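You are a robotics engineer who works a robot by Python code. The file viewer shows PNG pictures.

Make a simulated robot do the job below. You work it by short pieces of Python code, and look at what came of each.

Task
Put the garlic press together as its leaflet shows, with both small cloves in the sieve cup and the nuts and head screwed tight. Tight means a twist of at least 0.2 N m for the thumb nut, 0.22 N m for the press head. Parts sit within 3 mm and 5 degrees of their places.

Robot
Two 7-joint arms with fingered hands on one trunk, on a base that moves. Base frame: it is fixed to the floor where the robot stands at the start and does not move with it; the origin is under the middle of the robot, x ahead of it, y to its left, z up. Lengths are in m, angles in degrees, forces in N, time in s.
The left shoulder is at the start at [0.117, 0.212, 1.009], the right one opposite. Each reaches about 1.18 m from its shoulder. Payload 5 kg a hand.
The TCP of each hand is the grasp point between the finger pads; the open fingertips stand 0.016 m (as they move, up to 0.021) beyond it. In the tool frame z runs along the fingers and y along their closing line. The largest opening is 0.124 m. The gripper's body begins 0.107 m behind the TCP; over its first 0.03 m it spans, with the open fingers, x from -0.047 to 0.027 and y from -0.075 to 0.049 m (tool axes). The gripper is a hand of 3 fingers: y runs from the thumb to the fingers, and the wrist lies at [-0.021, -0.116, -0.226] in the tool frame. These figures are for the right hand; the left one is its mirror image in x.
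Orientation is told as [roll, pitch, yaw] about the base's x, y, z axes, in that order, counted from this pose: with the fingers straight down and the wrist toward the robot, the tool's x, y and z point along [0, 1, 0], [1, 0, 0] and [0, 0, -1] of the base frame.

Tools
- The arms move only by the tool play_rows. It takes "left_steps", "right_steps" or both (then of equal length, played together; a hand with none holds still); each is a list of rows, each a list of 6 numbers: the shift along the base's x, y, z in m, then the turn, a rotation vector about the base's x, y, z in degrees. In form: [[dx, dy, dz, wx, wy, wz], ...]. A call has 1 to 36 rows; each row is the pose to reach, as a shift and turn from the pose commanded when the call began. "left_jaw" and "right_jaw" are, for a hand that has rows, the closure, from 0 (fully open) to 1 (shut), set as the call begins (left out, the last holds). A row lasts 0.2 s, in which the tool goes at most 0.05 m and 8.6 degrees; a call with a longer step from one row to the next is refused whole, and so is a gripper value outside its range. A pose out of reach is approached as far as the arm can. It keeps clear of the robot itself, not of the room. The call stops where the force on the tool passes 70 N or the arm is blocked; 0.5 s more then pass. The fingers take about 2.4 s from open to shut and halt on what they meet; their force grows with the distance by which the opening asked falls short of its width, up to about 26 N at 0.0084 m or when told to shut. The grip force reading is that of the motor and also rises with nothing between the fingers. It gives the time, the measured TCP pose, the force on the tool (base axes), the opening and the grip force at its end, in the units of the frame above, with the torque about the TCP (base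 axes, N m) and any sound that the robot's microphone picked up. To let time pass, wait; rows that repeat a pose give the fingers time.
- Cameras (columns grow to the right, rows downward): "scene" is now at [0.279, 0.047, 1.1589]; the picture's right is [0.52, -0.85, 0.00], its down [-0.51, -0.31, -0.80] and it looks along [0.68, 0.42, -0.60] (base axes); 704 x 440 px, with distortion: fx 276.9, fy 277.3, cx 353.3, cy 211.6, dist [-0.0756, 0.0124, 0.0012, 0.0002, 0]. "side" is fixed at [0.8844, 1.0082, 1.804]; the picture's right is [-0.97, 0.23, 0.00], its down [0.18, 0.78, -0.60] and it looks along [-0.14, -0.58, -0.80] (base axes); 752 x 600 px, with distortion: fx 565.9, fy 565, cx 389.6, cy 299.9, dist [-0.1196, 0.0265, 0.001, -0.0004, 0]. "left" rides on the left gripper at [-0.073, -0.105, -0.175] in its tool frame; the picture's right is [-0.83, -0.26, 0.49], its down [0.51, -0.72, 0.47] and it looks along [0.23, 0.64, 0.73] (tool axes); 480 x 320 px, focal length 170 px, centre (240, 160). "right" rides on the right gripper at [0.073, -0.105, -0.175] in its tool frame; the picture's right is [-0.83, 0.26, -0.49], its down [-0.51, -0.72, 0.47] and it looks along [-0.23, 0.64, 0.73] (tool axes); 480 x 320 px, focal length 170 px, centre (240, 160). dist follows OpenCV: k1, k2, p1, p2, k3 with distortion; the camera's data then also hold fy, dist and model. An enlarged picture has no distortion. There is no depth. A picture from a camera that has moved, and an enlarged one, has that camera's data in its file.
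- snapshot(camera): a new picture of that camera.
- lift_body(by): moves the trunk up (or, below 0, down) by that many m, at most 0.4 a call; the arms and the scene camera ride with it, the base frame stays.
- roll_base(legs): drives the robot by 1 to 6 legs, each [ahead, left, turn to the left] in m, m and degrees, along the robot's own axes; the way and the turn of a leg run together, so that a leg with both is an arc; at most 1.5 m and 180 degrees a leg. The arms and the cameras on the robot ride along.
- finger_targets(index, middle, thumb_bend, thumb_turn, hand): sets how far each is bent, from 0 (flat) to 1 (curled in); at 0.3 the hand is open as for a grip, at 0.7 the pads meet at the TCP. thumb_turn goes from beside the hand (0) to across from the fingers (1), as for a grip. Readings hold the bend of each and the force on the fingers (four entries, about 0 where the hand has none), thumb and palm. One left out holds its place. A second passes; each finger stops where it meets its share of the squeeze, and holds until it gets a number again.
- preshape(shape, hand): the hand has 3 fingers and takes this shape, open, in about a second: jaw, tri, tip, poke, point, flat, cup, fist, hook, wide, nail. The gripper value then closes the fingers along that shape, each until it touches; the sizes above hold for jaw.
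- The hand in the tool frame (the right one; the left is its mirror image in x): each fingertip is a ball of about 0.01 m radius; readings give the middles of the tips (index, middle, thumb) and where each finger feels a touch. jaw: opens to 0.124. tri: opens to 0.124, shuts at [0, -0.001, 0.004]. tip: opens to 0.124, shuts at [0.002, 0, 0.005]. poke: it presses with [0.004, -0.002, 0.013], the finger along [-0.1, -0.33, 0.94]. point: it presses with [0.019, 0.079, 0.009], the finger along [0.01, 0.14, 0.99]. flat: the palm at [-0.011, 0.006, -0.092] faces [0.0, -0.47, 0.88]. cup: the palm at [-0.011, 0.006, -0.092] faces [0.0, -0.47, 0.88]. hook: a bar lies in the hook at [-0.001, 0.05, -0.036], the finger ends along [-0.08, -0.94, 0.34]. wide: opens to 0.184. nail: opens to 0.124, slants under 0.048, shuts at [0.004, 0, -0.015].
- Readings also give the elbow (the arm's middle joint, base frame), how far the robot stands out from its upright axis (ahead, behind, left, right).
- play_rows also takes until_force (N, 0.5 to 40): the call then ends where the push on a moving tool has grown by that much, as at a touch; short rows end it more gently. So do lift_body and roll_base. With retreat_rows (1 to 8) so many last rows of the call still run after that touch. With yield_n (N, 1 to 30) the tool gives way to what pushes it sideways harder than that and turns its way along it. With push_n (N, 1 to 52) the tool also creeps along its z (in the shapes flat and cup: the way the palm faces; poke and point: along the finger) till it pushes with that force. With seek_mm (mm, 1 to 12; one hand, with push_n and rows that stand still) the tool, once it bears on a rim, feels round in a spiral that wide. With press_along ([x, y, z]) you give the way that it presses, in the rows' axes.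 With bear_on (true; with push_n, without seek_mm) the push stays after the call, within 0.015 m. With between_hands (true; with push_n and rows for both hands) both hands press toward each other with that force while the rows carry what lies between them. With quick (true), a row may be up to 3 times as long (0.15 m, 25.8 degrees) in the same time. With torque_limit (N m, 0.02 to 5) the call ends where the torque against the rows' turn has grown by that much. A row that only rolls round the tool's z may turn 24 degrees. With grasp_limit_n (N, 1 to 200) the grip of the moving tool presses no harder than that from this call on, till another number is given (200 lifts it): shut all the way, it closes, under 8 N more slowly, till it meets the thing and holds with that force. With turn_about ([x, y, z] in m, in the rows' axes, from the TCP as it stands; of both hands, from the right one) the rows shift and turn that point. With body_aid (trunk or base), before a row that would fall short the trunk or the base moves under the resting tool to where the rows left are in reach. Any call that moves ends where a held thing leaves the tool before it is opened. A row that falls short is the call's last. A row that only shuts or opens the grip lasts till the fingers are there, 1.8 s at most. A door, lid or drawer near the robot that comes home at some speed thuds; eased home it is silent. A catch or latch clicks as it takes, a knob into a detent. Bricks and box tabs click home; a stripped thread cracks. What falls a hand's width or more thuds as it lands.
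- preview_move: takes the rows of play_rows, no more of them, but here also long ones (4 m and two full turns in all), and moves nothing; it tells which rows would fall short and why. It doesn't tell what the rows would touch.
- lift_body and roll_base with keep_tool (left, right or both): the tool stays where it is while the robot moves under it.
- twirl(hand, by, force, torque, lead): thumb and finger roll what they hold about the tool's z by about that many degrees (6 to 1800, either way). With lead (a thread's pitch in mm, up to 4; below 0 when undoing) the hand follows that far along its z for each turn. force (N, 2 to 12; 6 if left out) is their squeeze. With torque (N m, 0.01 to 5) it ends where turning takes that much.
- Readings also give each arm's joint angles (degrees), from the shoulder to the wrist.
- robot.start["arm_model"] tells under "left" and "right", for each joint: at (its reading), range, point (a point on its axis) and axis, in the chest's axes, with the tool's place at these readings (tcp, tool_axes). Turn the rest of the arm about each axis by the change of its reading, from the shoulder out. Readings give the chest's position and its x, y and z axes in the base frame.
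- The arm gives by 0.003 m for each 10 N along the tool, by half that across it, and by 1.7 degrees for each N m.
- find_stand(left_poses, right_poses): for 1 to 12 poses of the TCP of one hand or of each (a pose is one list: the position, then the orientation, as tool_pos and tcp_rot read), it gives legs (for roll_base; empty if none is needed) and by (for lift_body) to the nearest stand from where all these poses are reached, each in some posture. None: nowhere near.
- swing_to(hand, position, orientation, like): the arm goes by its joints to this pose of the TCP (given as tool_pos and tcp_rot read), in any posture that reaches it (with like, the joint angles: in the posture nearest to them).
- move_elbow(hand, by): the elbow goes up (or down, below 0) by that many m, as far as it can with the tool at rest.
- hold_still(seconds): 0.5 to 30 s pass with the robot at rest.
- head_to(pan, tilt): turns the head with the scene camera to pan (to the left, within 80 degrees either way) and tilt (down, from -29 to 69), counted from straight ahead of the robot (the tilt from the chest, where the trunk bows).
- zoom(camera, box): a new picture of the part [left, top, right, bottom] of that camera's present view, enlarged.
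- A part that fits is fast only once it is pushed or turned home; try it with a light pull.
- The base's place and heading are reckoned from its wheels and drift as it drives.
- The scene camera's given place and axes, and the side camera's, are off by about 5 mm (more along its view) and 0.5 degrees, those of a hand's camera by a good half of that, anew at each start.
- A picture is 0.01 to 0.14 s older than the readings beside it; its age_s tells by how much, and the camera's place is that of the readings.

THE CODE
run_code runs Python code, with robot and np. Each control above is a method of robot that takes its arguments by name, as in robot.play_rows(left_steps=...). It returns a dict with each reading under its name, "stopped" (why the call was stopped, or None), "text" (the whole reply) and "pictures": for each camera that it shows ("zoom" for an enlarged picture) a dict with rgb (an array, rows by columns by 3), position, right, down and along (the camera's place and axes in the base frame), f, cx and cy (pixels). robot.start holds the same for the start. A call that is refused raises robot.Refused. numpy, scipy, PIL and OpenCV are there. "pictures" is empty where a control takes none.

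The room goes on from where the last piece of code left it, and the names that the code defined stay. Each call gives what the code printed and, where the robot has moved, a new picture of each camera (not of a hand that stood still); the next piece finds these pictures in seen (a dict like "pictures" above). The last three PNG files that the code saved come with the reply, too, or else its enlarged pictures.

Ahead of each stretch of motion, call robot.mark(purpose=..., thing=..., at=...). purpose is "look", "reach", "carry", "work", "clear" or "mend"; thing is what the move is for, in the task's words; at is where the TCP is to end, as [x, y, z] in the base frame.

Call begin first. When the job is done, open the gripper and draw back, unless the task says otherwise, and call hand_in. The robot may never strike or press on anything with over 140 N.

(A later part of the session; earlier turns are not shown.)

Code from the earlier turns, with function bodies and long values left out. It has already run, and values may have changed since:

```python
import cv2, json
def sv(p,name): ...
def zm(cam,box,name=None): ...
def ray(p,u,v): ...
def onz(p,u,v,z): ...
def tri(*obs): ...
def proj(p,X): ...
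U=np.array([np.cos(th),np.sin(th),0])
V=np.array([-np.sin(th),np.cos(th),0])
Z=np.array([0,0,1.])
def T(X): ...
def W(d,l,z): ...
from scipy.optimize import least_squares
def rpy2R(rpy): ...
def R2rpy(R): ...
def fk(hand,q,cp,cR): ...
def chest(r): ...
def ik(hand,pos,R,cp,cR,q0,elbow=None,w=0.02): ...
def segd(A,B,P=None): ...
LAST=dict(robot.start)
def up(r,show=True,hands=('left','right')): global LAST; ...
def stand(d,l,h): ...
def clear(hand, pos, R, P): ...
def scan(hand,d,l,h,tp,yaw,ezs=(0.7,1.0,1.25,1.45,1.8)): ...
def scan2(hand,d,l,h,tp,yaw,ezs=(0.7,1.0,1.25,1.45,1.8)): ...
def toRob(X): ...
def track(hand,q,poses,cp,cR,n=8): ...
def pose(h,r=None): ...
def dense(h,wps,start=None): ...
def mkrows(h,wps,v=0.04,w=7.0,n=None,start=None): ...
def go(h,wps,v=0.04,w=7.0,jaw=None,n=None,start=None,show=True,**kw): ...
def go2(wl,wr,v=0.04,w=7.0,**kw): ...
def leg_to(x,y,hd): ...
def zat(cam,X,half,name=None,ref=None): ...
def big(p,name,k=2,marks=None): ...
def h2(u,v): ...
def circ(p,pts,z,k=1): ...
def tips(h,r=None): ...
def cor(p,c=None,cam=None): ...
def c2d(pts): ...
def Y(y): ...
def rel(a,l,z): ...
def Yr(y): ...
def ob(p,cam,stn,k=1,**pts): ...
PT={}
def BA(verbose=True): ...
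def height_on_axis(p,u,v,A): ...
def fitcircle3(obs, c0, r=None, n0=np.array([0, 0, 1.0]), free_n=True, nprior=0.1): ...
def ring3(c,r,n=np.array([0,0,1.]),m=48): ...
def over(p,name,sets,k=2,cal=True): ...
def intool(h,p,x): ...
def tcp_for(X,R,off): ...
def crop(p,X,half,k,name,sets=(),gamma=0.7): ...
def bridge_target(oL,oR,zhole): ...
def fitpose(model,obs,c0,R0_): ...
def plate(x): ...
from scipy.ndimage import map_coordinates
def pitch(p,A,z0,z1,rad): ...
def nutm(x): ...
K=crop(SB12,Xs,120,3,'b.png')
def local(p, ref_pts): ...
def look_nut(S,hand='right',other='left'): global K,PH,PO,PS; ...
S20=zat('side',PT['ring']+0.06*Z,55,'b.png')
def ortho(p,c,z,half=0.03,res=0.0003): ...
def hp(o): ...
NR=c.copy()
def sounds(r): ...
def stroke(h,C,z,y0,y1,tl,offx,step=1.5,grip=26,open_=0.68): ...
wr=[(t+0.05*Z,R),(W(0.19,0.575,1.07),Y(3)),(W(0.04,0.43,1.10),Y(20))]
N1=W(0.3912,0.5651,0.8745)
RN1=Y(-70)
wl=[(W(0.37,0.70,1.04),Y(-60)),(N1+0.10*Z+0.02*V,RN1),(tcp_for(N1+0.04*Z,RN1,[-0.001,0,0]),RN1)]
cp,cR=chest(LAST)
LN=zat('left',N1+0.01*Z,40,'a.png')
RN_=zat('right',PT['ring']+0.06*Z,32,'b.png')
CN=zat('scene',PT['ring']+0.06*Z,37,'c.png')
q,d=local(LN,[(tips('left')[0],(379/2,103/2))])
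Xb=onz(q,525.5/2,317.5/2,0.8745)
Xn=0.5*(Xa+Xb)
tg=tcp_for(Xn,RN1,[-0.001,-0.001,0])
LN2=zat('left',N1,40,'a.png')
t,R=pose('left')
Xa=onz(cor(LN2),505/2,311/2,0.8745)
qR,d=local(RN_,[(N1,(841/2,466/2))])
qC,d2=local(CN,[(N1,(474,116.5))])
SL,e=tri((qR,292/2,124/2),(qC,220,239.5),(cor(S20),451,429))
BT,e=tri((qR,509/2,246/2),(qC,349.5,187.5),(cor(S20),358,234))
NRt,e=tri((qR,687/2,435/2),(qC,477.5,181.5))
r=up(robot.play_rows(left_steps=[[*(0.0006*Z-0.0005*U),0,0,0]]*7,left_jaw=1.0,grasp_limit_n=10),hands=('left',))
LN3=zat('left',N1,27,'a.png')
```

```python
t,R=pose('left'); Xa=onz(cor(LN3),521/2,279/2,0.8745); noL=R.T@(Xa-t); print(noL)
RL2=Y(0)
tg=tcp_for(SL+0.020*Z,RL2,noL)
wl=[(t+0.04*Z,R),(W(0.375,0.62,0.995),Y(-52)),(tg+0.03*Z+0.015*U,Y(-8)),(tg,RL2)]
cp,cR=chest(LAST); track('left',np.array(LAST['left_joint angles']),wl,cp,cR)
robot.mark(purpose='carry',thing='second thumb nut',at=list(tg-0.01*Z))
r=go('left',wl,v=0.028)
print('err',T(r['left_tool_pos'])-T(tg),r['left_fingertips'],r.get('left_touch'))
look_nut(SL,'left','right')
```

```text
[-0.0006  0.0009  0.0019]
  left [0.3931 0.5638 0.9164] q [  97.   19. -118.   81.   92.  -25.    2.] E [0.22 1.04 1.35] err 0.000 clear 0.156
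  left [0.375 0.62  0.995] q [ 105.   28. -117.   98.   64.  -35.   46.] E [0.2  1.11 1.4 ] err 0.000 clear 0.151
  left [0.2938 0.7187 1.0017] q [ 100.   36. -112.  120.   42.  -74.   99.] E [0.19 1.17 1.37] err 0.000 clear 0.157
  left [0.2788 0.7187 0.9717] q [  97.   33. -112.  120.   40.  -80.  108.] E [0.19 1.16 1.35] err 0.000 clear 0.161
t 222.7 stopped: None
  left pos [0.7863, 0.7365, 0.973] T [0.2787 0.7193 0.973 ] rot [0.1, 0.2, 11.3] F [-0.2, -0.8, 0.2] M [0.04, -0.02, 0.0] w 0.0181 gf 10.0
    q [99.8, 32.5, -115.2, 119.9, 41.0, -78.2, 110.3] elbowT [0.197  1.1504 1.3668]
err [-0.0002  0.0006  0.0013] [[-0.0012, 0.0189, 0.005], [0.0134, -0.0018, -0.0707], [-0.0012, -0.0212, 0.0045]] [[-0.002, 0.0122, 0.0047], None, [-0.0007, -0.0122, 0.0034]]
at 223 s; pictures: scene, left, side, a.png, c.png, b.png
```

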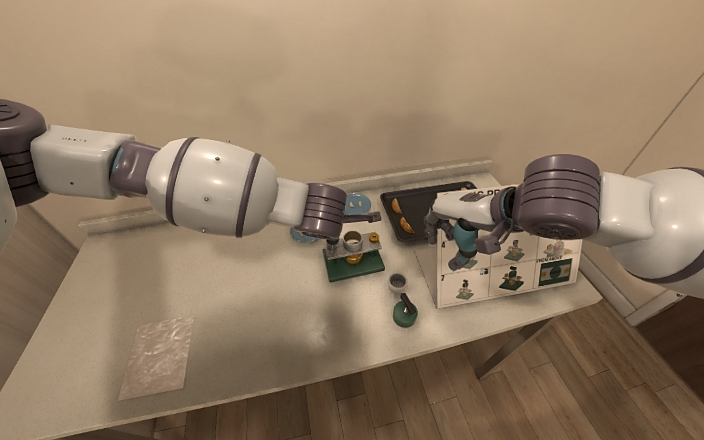

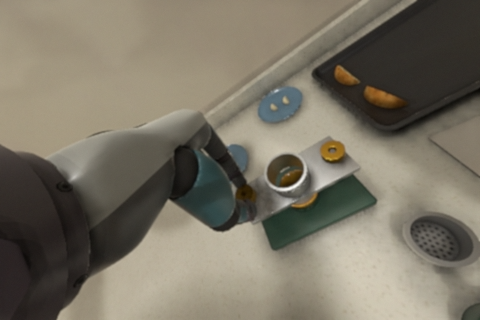

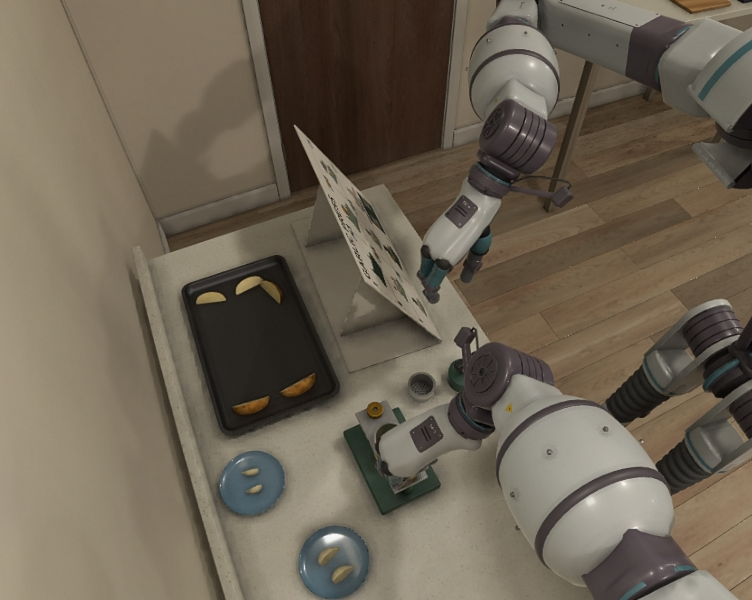

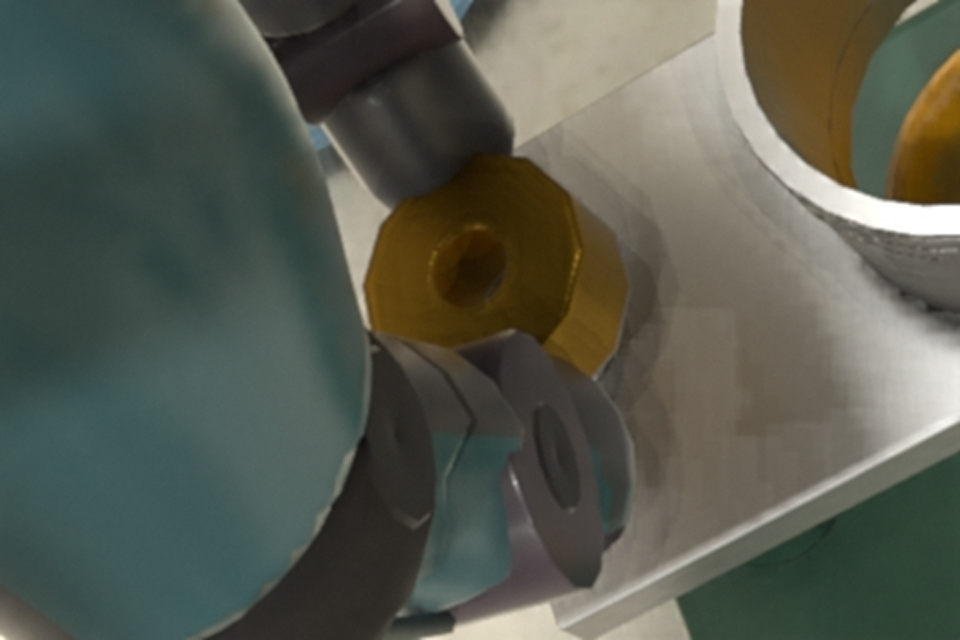

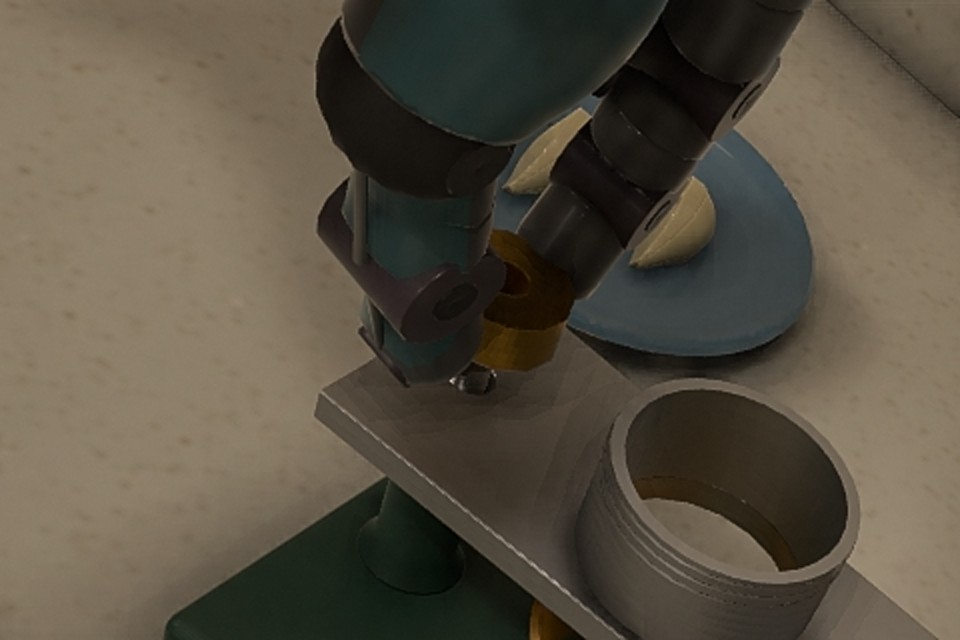

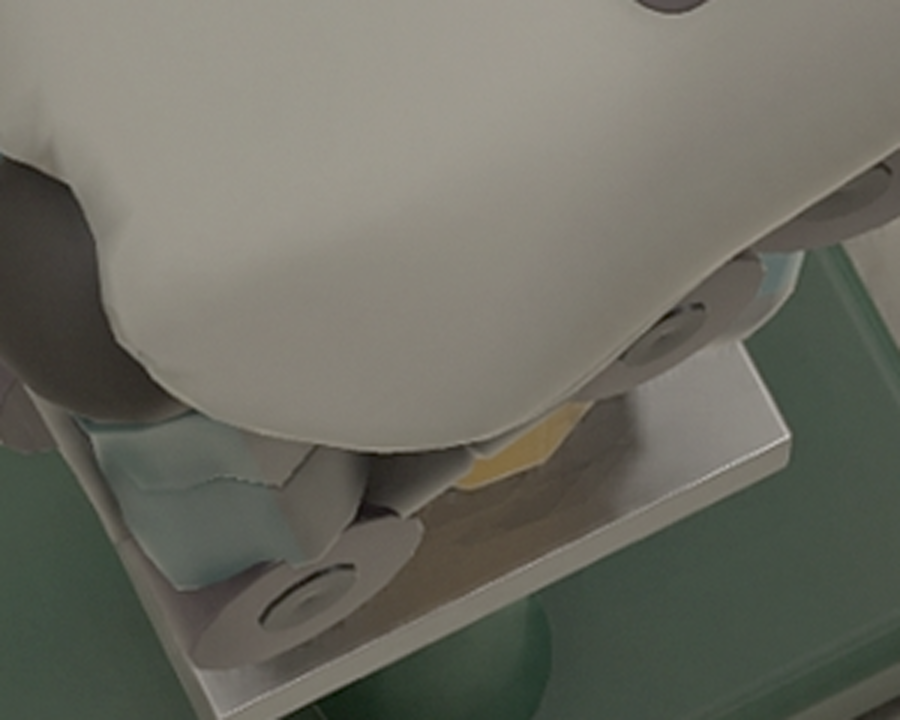

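```python
FL,e=tri((qR,160/2,171/2),(qC,202,311),(cor(S20),556,444)); print('FL',T(FL),e)
print('left cam FL',proj(cor(PH),FL)*2,'right cam FL',proj(cor(PO),FL)*2)
PW=zat('left',0.5*(SL+BT)-0.005*Z,50); over(PW,'a.png',[np.array([FL,SL,BT]),ring3(BT,0.0262)])
Cc=zat('scene',SL,37); crop(Cc,SL,80,4,'b.png',[np.array([FL,SL,SL+0.0213*Z]),ring3(SL+0.0213*Z,0.0133,m=24),ring3(SL+0.008*Z,0.0133,m=24)])
crop(PO,SL+0.01*Z,80,5,'c.png',[np.array([FL,SL,SL+0.0213*Z]),ring3(SL+0.0213*Z,0.0133,m=24),ring3(SL+0.008*Z,0.0133,m=24)])
zt=LAST['left_tool_pos'][2]-0.0019
print(T(onz(cor(PH),468/2,266/2,zt))-T(SL))
```

```text
FL [0.2519 0.731  0.9374] [0.0005, 0.0004, 0.0003]
left cam FL [[572.868  609.0444]] right cam FL [[310.6128 391.2646]]
[-0.0022 -0.0005  0.0213]
at 223 s; pictures: a.png, b.png, c.png
```

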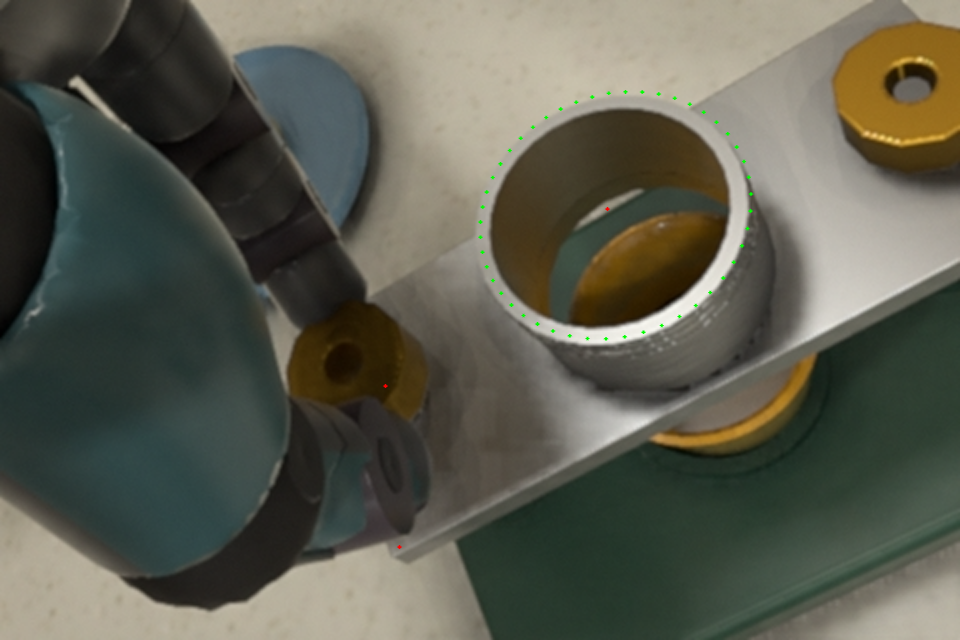

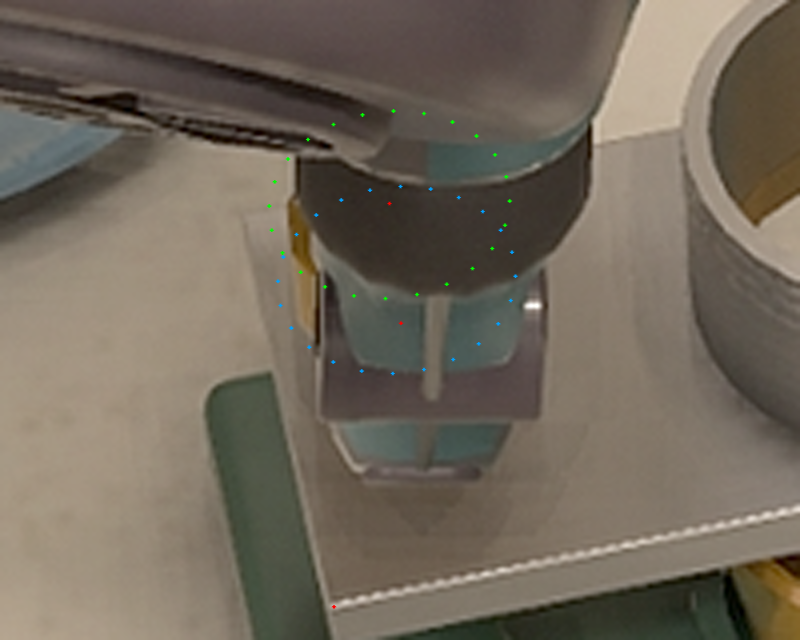

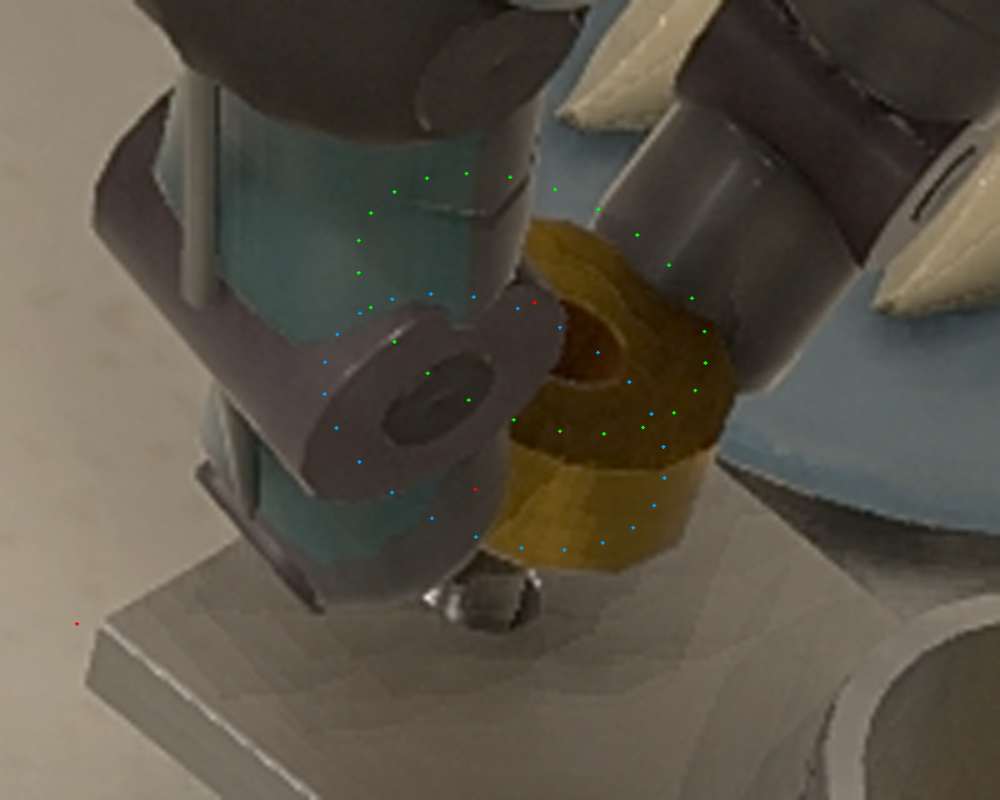

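```python
PO2=zat('right',PT['ring']+0.06*Z,32,'a.png')
# how far the still right camera's picture has moved since the stud was measured in it
def shift_between(pa,pb,X,half=40):
    oa=[];
    for p in (pa,pb):
        u,v=proj(cor(p),X)[0]; g=np.arange(-half,half)*p['f']/pa['f']; A,B=np.meshgrid(u+g,v+g)
        oa.append(map_coordinates(p['rgb'].astype(float).mean(2),[B,A],order=1,mode='nearest'))
    return cv2.phaseCorrelate(oa[0],oa[1],cv2.createHanningWindow(oa[0].shape,cv2.CV_64F))
print(shift_between(RN_,PO2,BT),shift_between(RN_,PO,BT,30))
qo=cor(PO); qo['cx']+=3.08*PO['f']/RN_['f']; qo['cy']+=0.35
u,v=proj(cor(PO),SL+0.0213*Z)[0]; u+=(575-534)/5; v+=(340-302)/5
print('right cam at z',T(onz(qo,u,v,zt))-T(SL))
qL,dL=local(PW,[(BT,(614/2,213/2)),(np.array([*NR[:2],0.954]),(911/2,80/2))]); print(dL,proj(cor(PW),[BT,[*NR[:2],0.954]])*2)
print('left cam at z',T(onz(qL,343/2,362/2,zt))-T(SL))
X,e=tri((qo,u,v),(qL,343/2,362/2)); print(T(X)-T(SL),e)
```

```text
((-0.8743106501141398, -0.3942561716965116), 0.6374075733221637) ((0.31877877837042234, 0.23241162926902703), 0.8718638517749991)
right cam at z [-0.0014 -0.0034  0.0213]
[2.3521 2.101 ] [[606.9453 208.4026]
 [908.6464  76.1932]]
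left cam at z [-0.0011  0.0001  0.0213]
[ 0.0011 -0.0003  0.0183] [0.0016, 0.0016]
at 223 s; pictures: a.png
```

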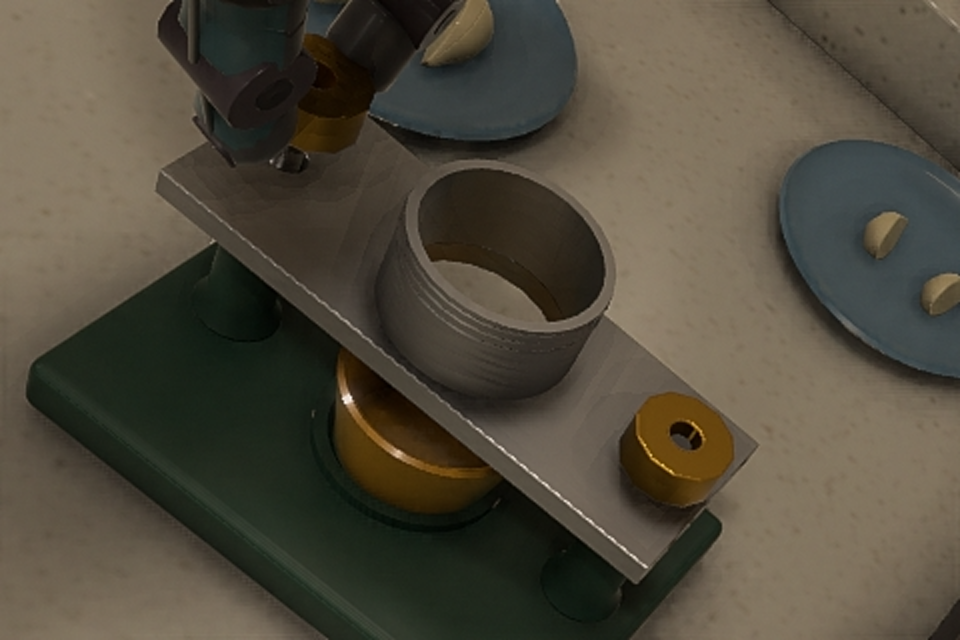

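```python
KR=crop(PO,SL+0.01*Z,80,5,'c.png'); KR['cx']+=5*(3.08*PO['f']/RN_['f']+0.3); KR['cy']+=5*0.6
KC=crop(Cc,SL,80,4,'b.png'); KC['cx']+=4*(-0.33); KC['cy']+=4*(-0.28)
def ray_circle(p,uv,c,r):
    o,d=ray(cor(p),*uv); return np.linalg.norm(o+d*((c[2]-o[2])/d[2])-c)-r
def f(x):
    c=SL+x[0]*1e-3*U+x[1]*1e-3*V+x[2]*1e-3*Z; b=c-0.0128*Z; e=[]
    e+=[ray_circle(KR,uv,c,0.0133) for uv in [(560,221),(735,385),(722,440),(665,470),(595,467)]]
    e+=[ray_circle(KR,uv,b,0.0133) for uv in [(682,540),(622,572),(550,567)]]
    e+=list((proj(cor(KR),c)[0]-[575,340])/KR['f']*0.44)
    e+=[ray_circle(K,uv,b,0.0133) for uv in [(541,464),(588,405)]]+[ray_circle(K,(470,487),b,0.0131)]
    e+=[ray_circle(KC,uv,c,0.0132) for uv in [(290,203)]]+[ray_circle(KC,(299,300),b,0.0132)*0.5]
    e+=[(x[2]-21.3)*1e-3*0.3]
    return np.array(e)*1e3
s=least_squares(f,[0,-2,21]); print(s.x,s.fun.round(1))
cN=SL+s.x[0]*1e-3*U+s.x[1]*1e-3*V+s.x[2]*1e-3*Z
sets=[ring3(cN,0.0133,m=24),ring3(cN-0.0128*Z,0.0133,m=24)]
over(KR,'c.png',sets,k=1); over(KC,'b.png',sets,k=1); over(K,'a.png',sets,k=1)
```

```text
[ 0.023  -1.8431 19.4378] [-0.5 -0.3  0.4  0.5  0.  -0.1 -0.4 -1.  -0.7 -0.2  0.5  0.6  0.1 -0.3 -0.2 -0.6]
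at 223 s; pictures: c.png, b.png, a.png
```

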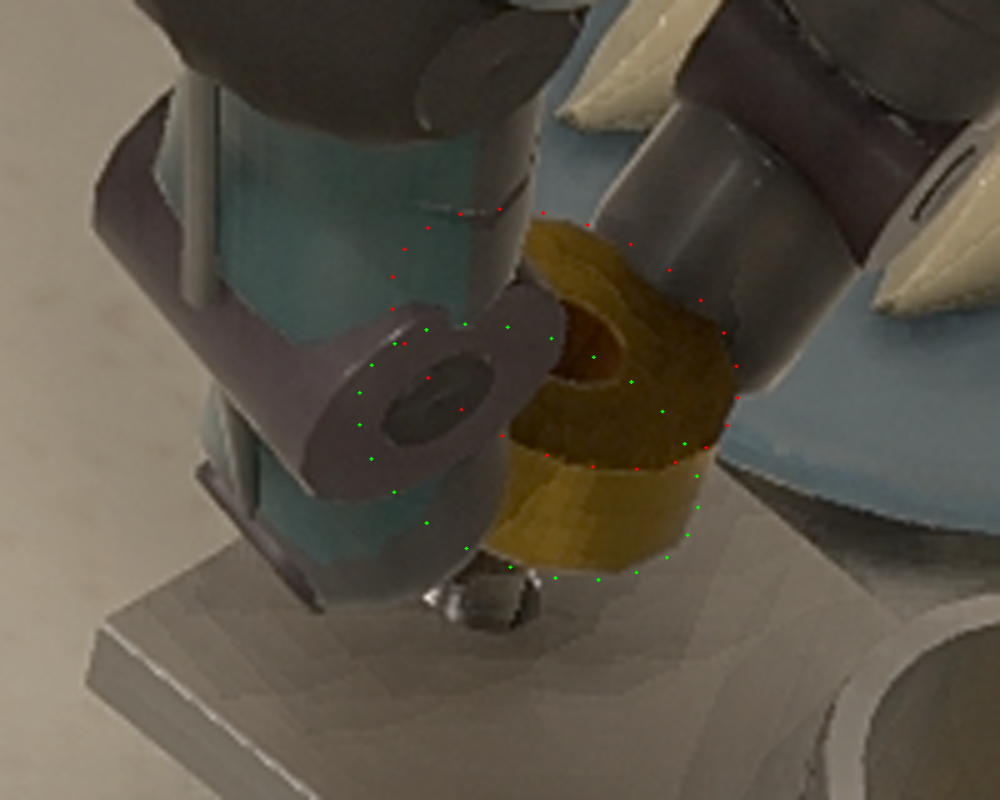

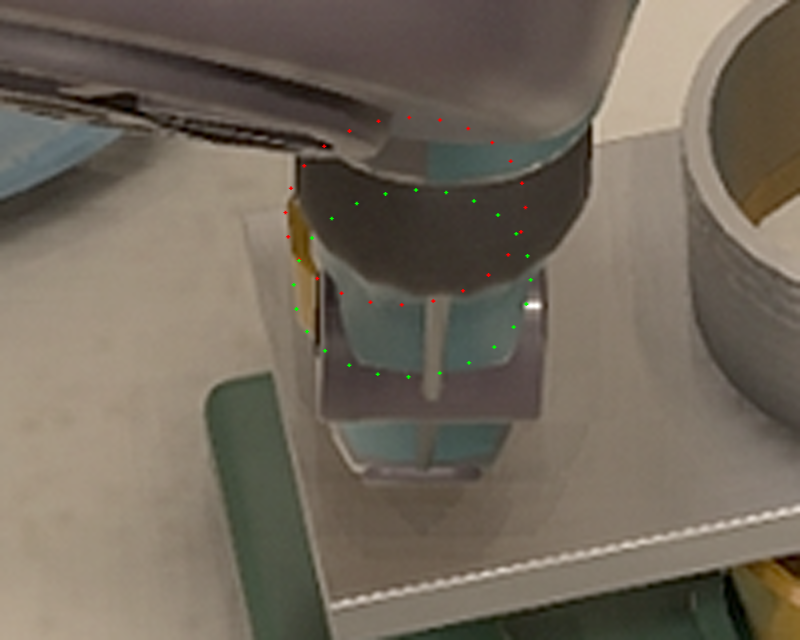

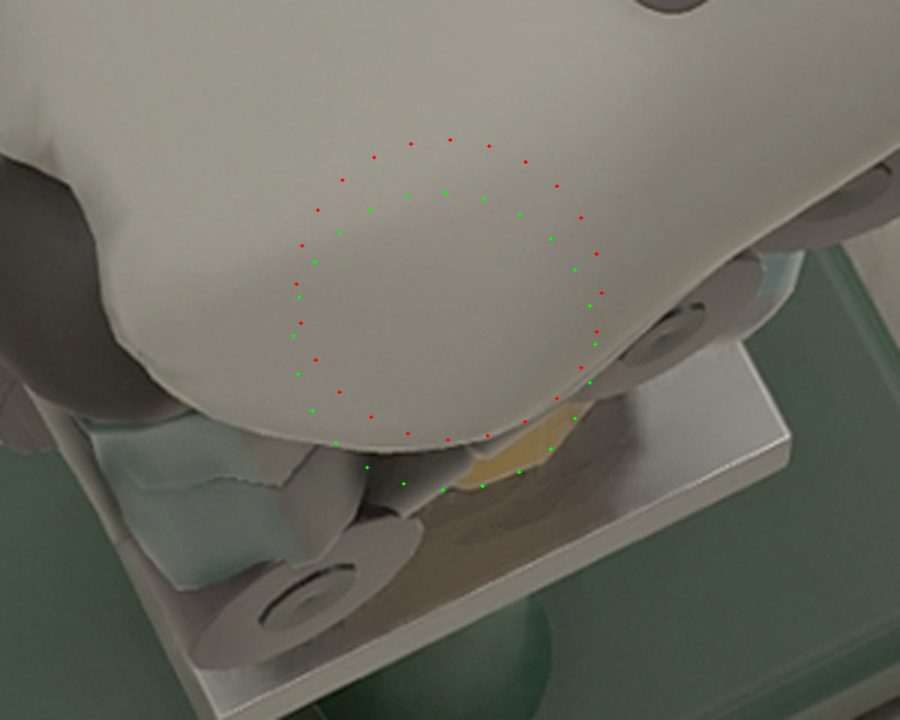

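```python
t0,_=pose('left')
dv=0.0018*V
rows=[[*(dv-z*Z),0,0,0] for z in [0.0003,0.001,0.002]+list(np.arange(0.003,0.0141,0.001))]
r=up(robot.play_rows(left_steps=rows,until_force=3.5),hands=('left',))
print(T(r['left_tool_pos'])-T(t0),r['left_fingertips'],r.get('left_touch'),sounds(r))
def lookL():
    global PH,PO,KR,PS,K
    PH=zat('left',SL+0.005*Z,27,'a.png'); PO=zat('right',SL+0.006*Z,27); PS=zat('side',SL+0.006*Z,50)
    KR=crop(PO,SL+0.01*Z,80,5,'c.png'); KR['cx']+=5*(3.08*PO['f']/RN_['f']+0.3); KR['cy']+=5*0.6
    sets=[ring3(SL+0.0084*Z,0.0133,m=24),(SL+np.array([0.004,0.0084,0.016])[:,None]*Z)]
    over(KR,'c.png',sets,k=1); K=crop(PS,SL+0.006*Z,120,3,'b.png',[ring3(SL+(0.0084-0.0128)*Z,0.0133,m=24)])
lookL()
```

```text
t 224.9 stopped: stopped in row 8 (left hand): the force on the tool changed by as much as was asked; the commanded pose now lies on the row's line, as far along as the tool got
  left pos [0.7862, 0.7373, 0.9689] T [0.2787 0.7201 0.9689] rot [0.0, 0.2, 11.3] F [0.9, 0.5, 1.5] M [-0.01, 0.0, -0.03] w 0.0187 gf 9.7
    q [99.3, 32.6, -115.1, 119.9, 40.5, -78.3, 110.5] elbowT [0.1966 1.1471 1.3634]
[ 0.0001  0.0008 -0.0041] [[-0.0012, 0.0189, 0.005], [0.0134, -0.0018, -0.0707], [0.0, -0.0204, 0.0042]] [[-0.0024, 0.0119, 0.0054], None, [-0.0006, -0.013, 0.004]] []
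at 225 s; pictures: scene, left, side, a.png, c.png, b.png
```

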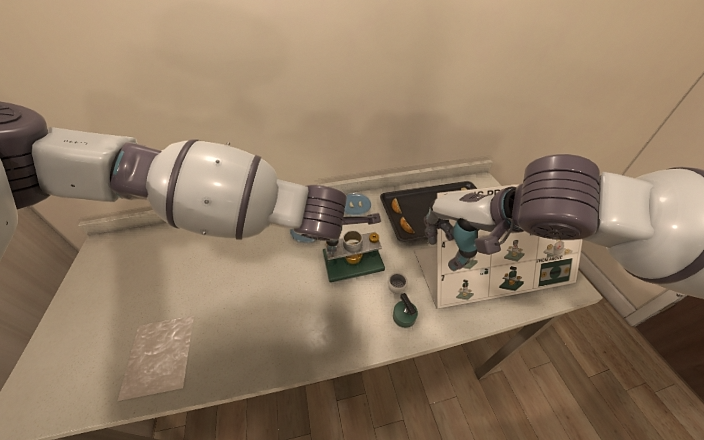

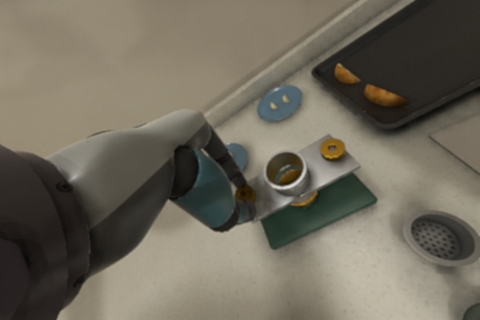

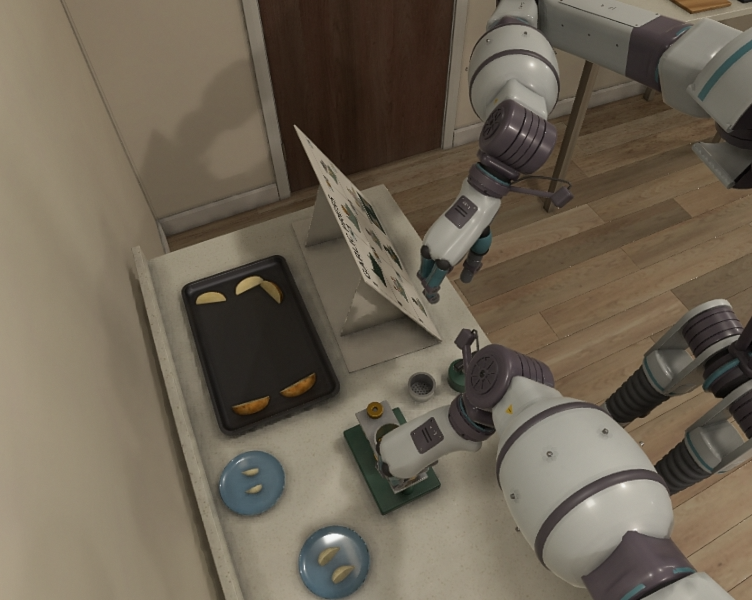

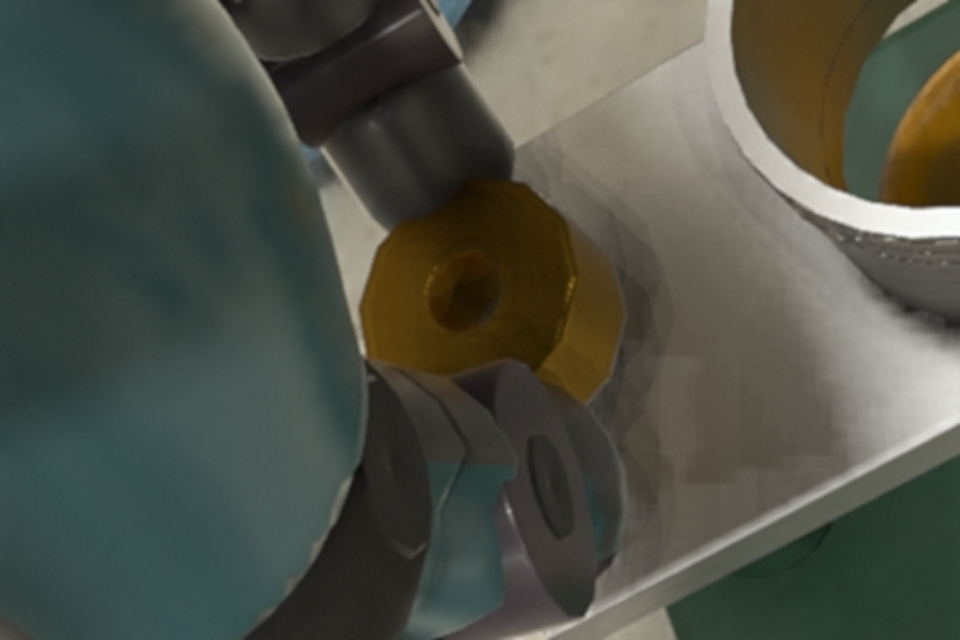

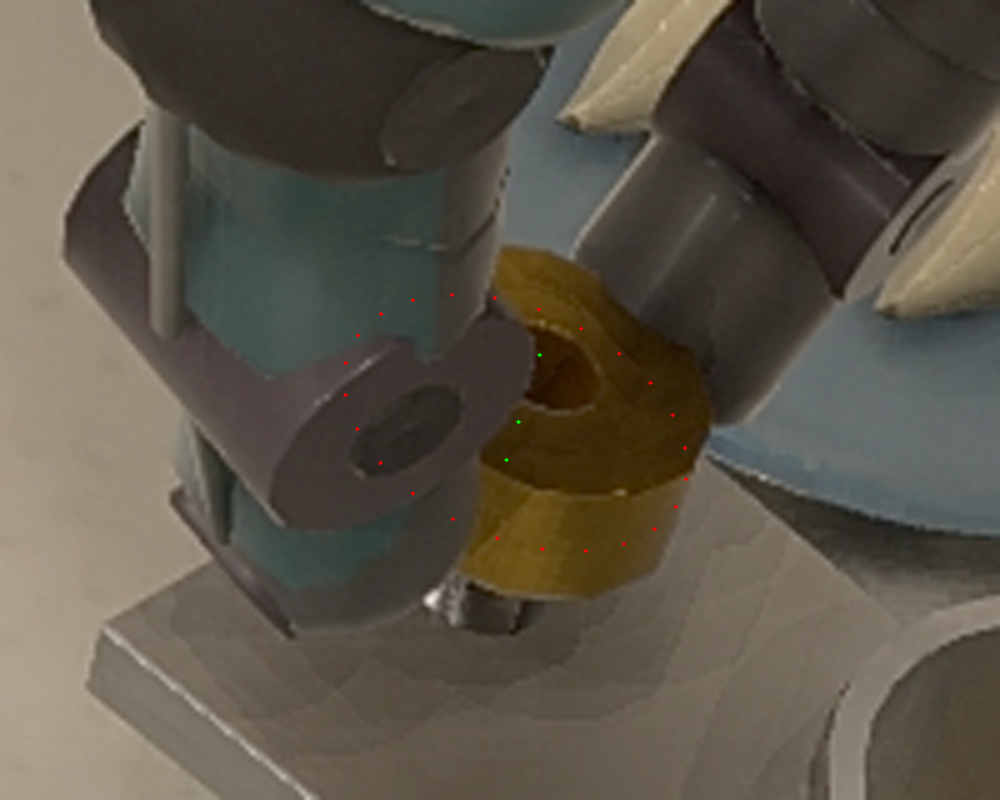

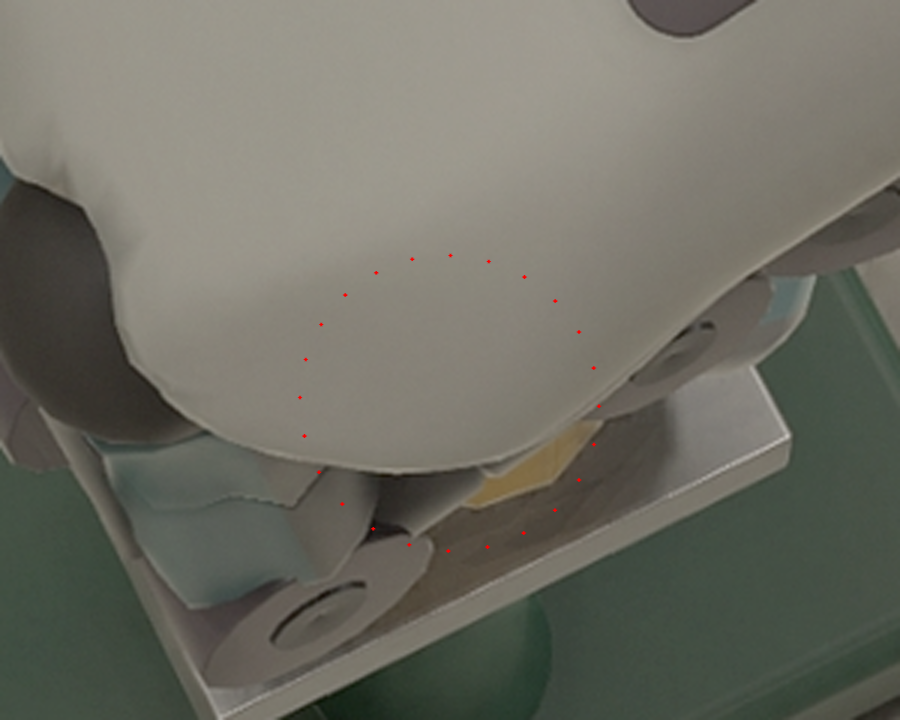

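```python
t1,_=pose('left')
dv=0.0011*V
rows=[[*(dv*0.6),0,0,0],[*dv,0,0,0]]+[[*(dv-z*Z),0,0,0] for z in np.arange(0.0007,0.0091,0.0007)]
r=up(robot.play_rows(left_steps=rows,until_force=4.5),hands=('left',))
print(T(r['left_tool_pos'])-T(t0),r['left_fingertips'],r.get('left_touch'),sounds(r))
lookL()
```

```text
t 226.9 stopped: stopped in row 8 (left hand): the force on the tool changed by as much as was asked; the commanded pose now lies on the row's line, as far along as the tool got
  left pos [0.7859, 0.7403, 0.9689] T [0.279  0.7231 0.9689] rot [0.0, 0.2, 11.3] F [-0.2, 0.0, 1.6] M [-0.04, -0.01, -0.01] w 0.019 gf 9.9
    q [99.2, 33.0, -115.0, 120.0, 40.3, -78.2, 110.3] elbowT [0.1939 1.1497 1.3632]
[ 0.0004  0.0038 -0.0041] [[-0.0012, 0.0189, 0.005], [0.013, -0.003, -0.0707], [0.0, -0.0204, 0.0042]] [[-0.0017, 0.012, 0.0051], None, [0.0003, -0.0127, 0.0036]] []
at 227 s; pictures: scene, side, a.png, c.png, b.png
```

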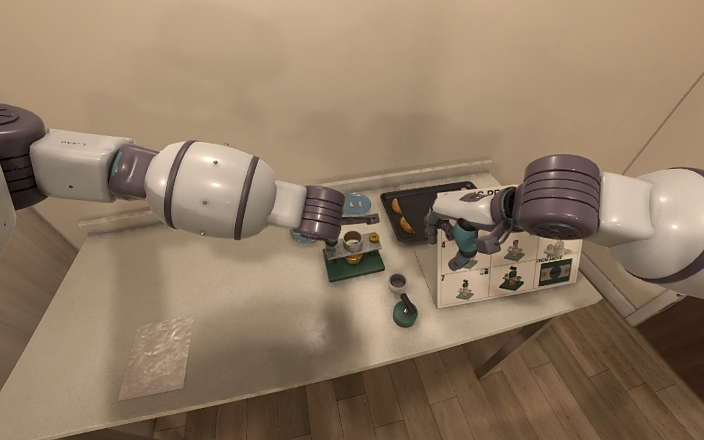

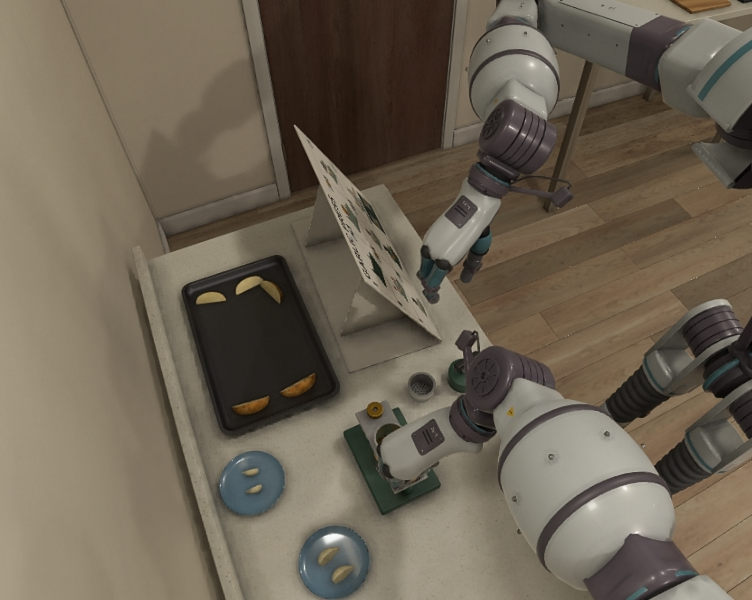

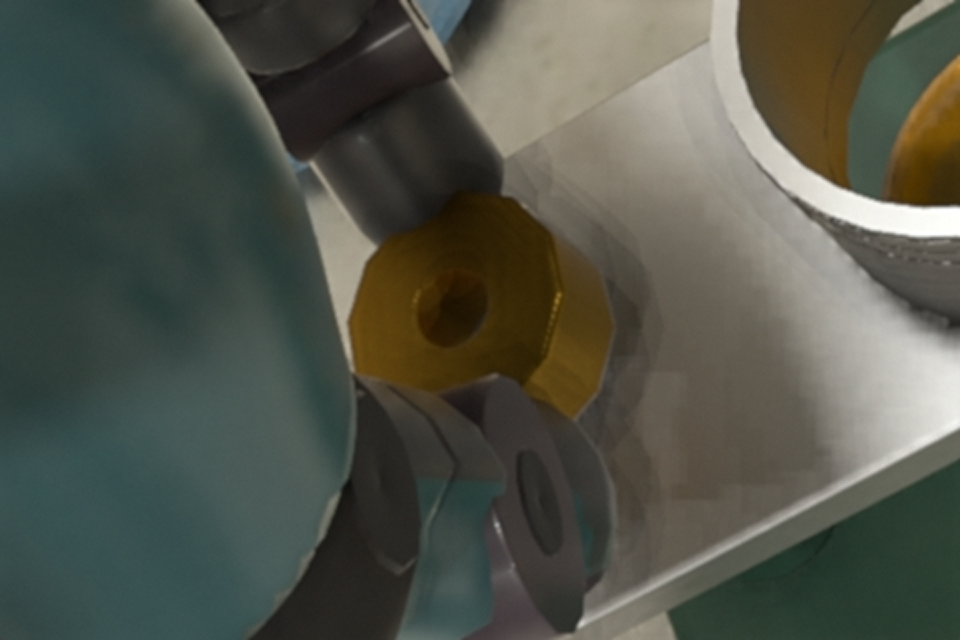

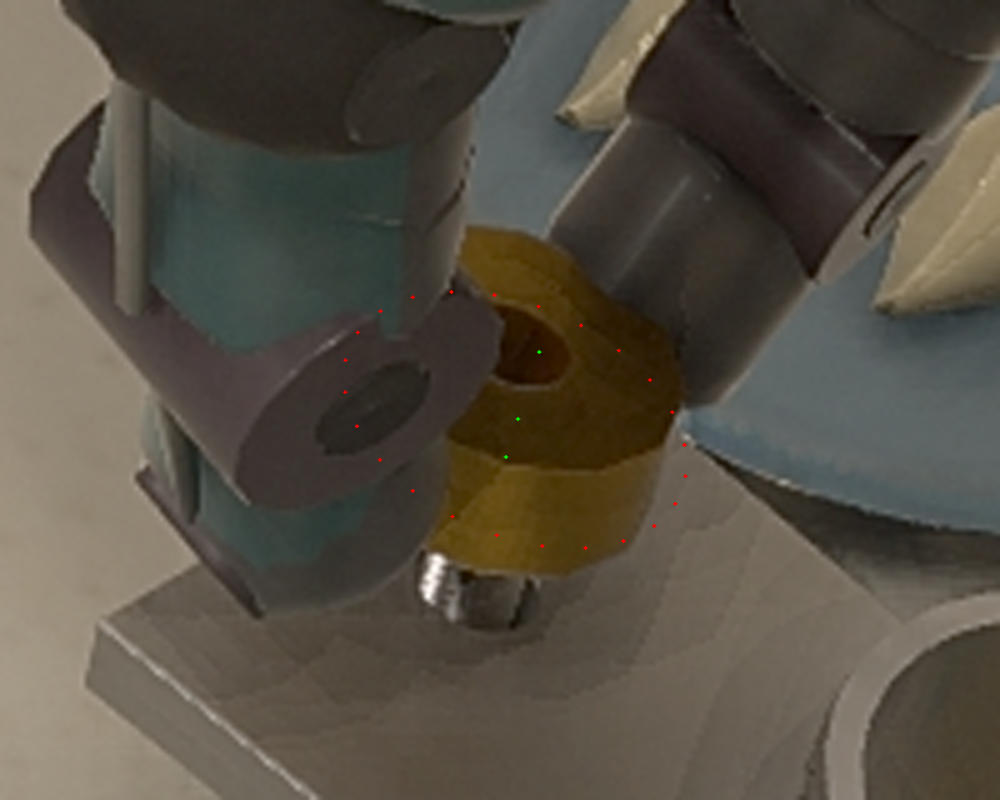

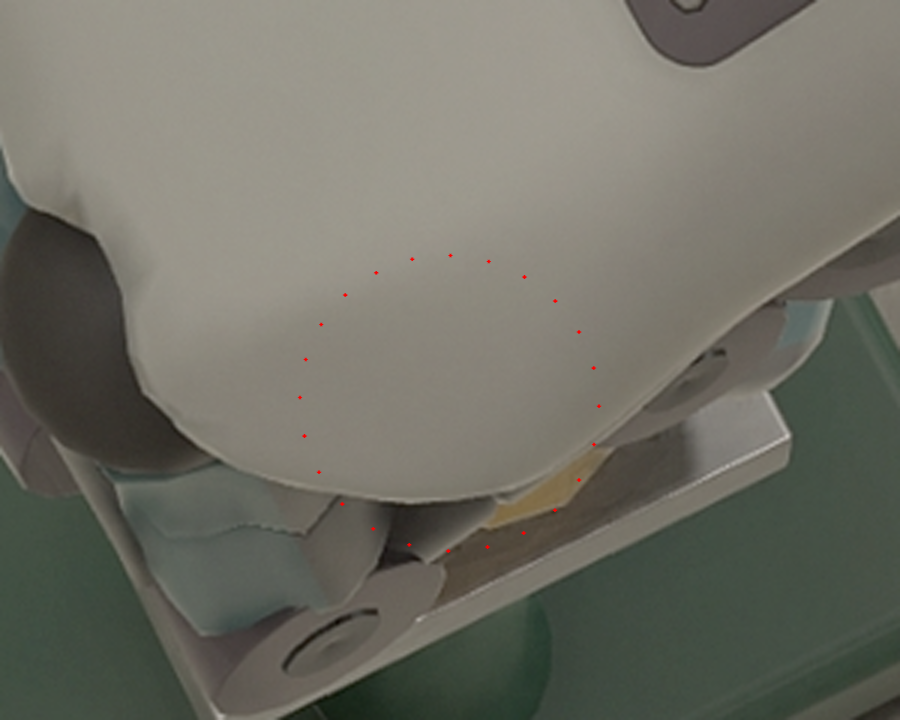

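```python
rows=[[*(-0.0018*V*s_-0.0002*U*s_),0,0,0] for s_ in np.linspace(0.125,1,8)]; rows+=[rows[-1]]*8
r=up(robot.play_rows(left_steps=rows,push_n=3,grasp_limit_n=14),hands=('left',))
print(T(r['left_tool_pos'])-T(t0),r['left_fingertips'],r.get('left_touch'),sounds(r),r.get('left_mean force'))
print(r['text'][r['text'].find('head pan'):])
lookL()
```

```text
t 230.3 stopped: None
  left pos [0.7863, 0.7376, 0.9676] T [0.2789 0.7204 0.9676] rot [0.0, 0.1, 11.3] F [0.3, 0.3, 2.1] M [0.02, -0.04, 0.01] w 0.02 gf 13.4
    q [99.1, 32.8, -115.0, 120.0, 40.3, -78.4, 110.4] elbowT [0.1948 1.149  1.363 ]
[ 0.0002  0.0011 -0.0054] [[-0.0012, 0.0189, 0.005], [0.013, -0.003, -0.0707], [-0.0001, -0.0204, 0.003]] [[-0.0017, 0.0115, 0.0055], None, [-0.0001, -0.0126, 0.0029]] [] [0.03, 0.66, 2.8]
head pan, tilt: [-3.0, 45.0]
at 230 s; pictures: scene, side, a.png, c.png, b.png
```

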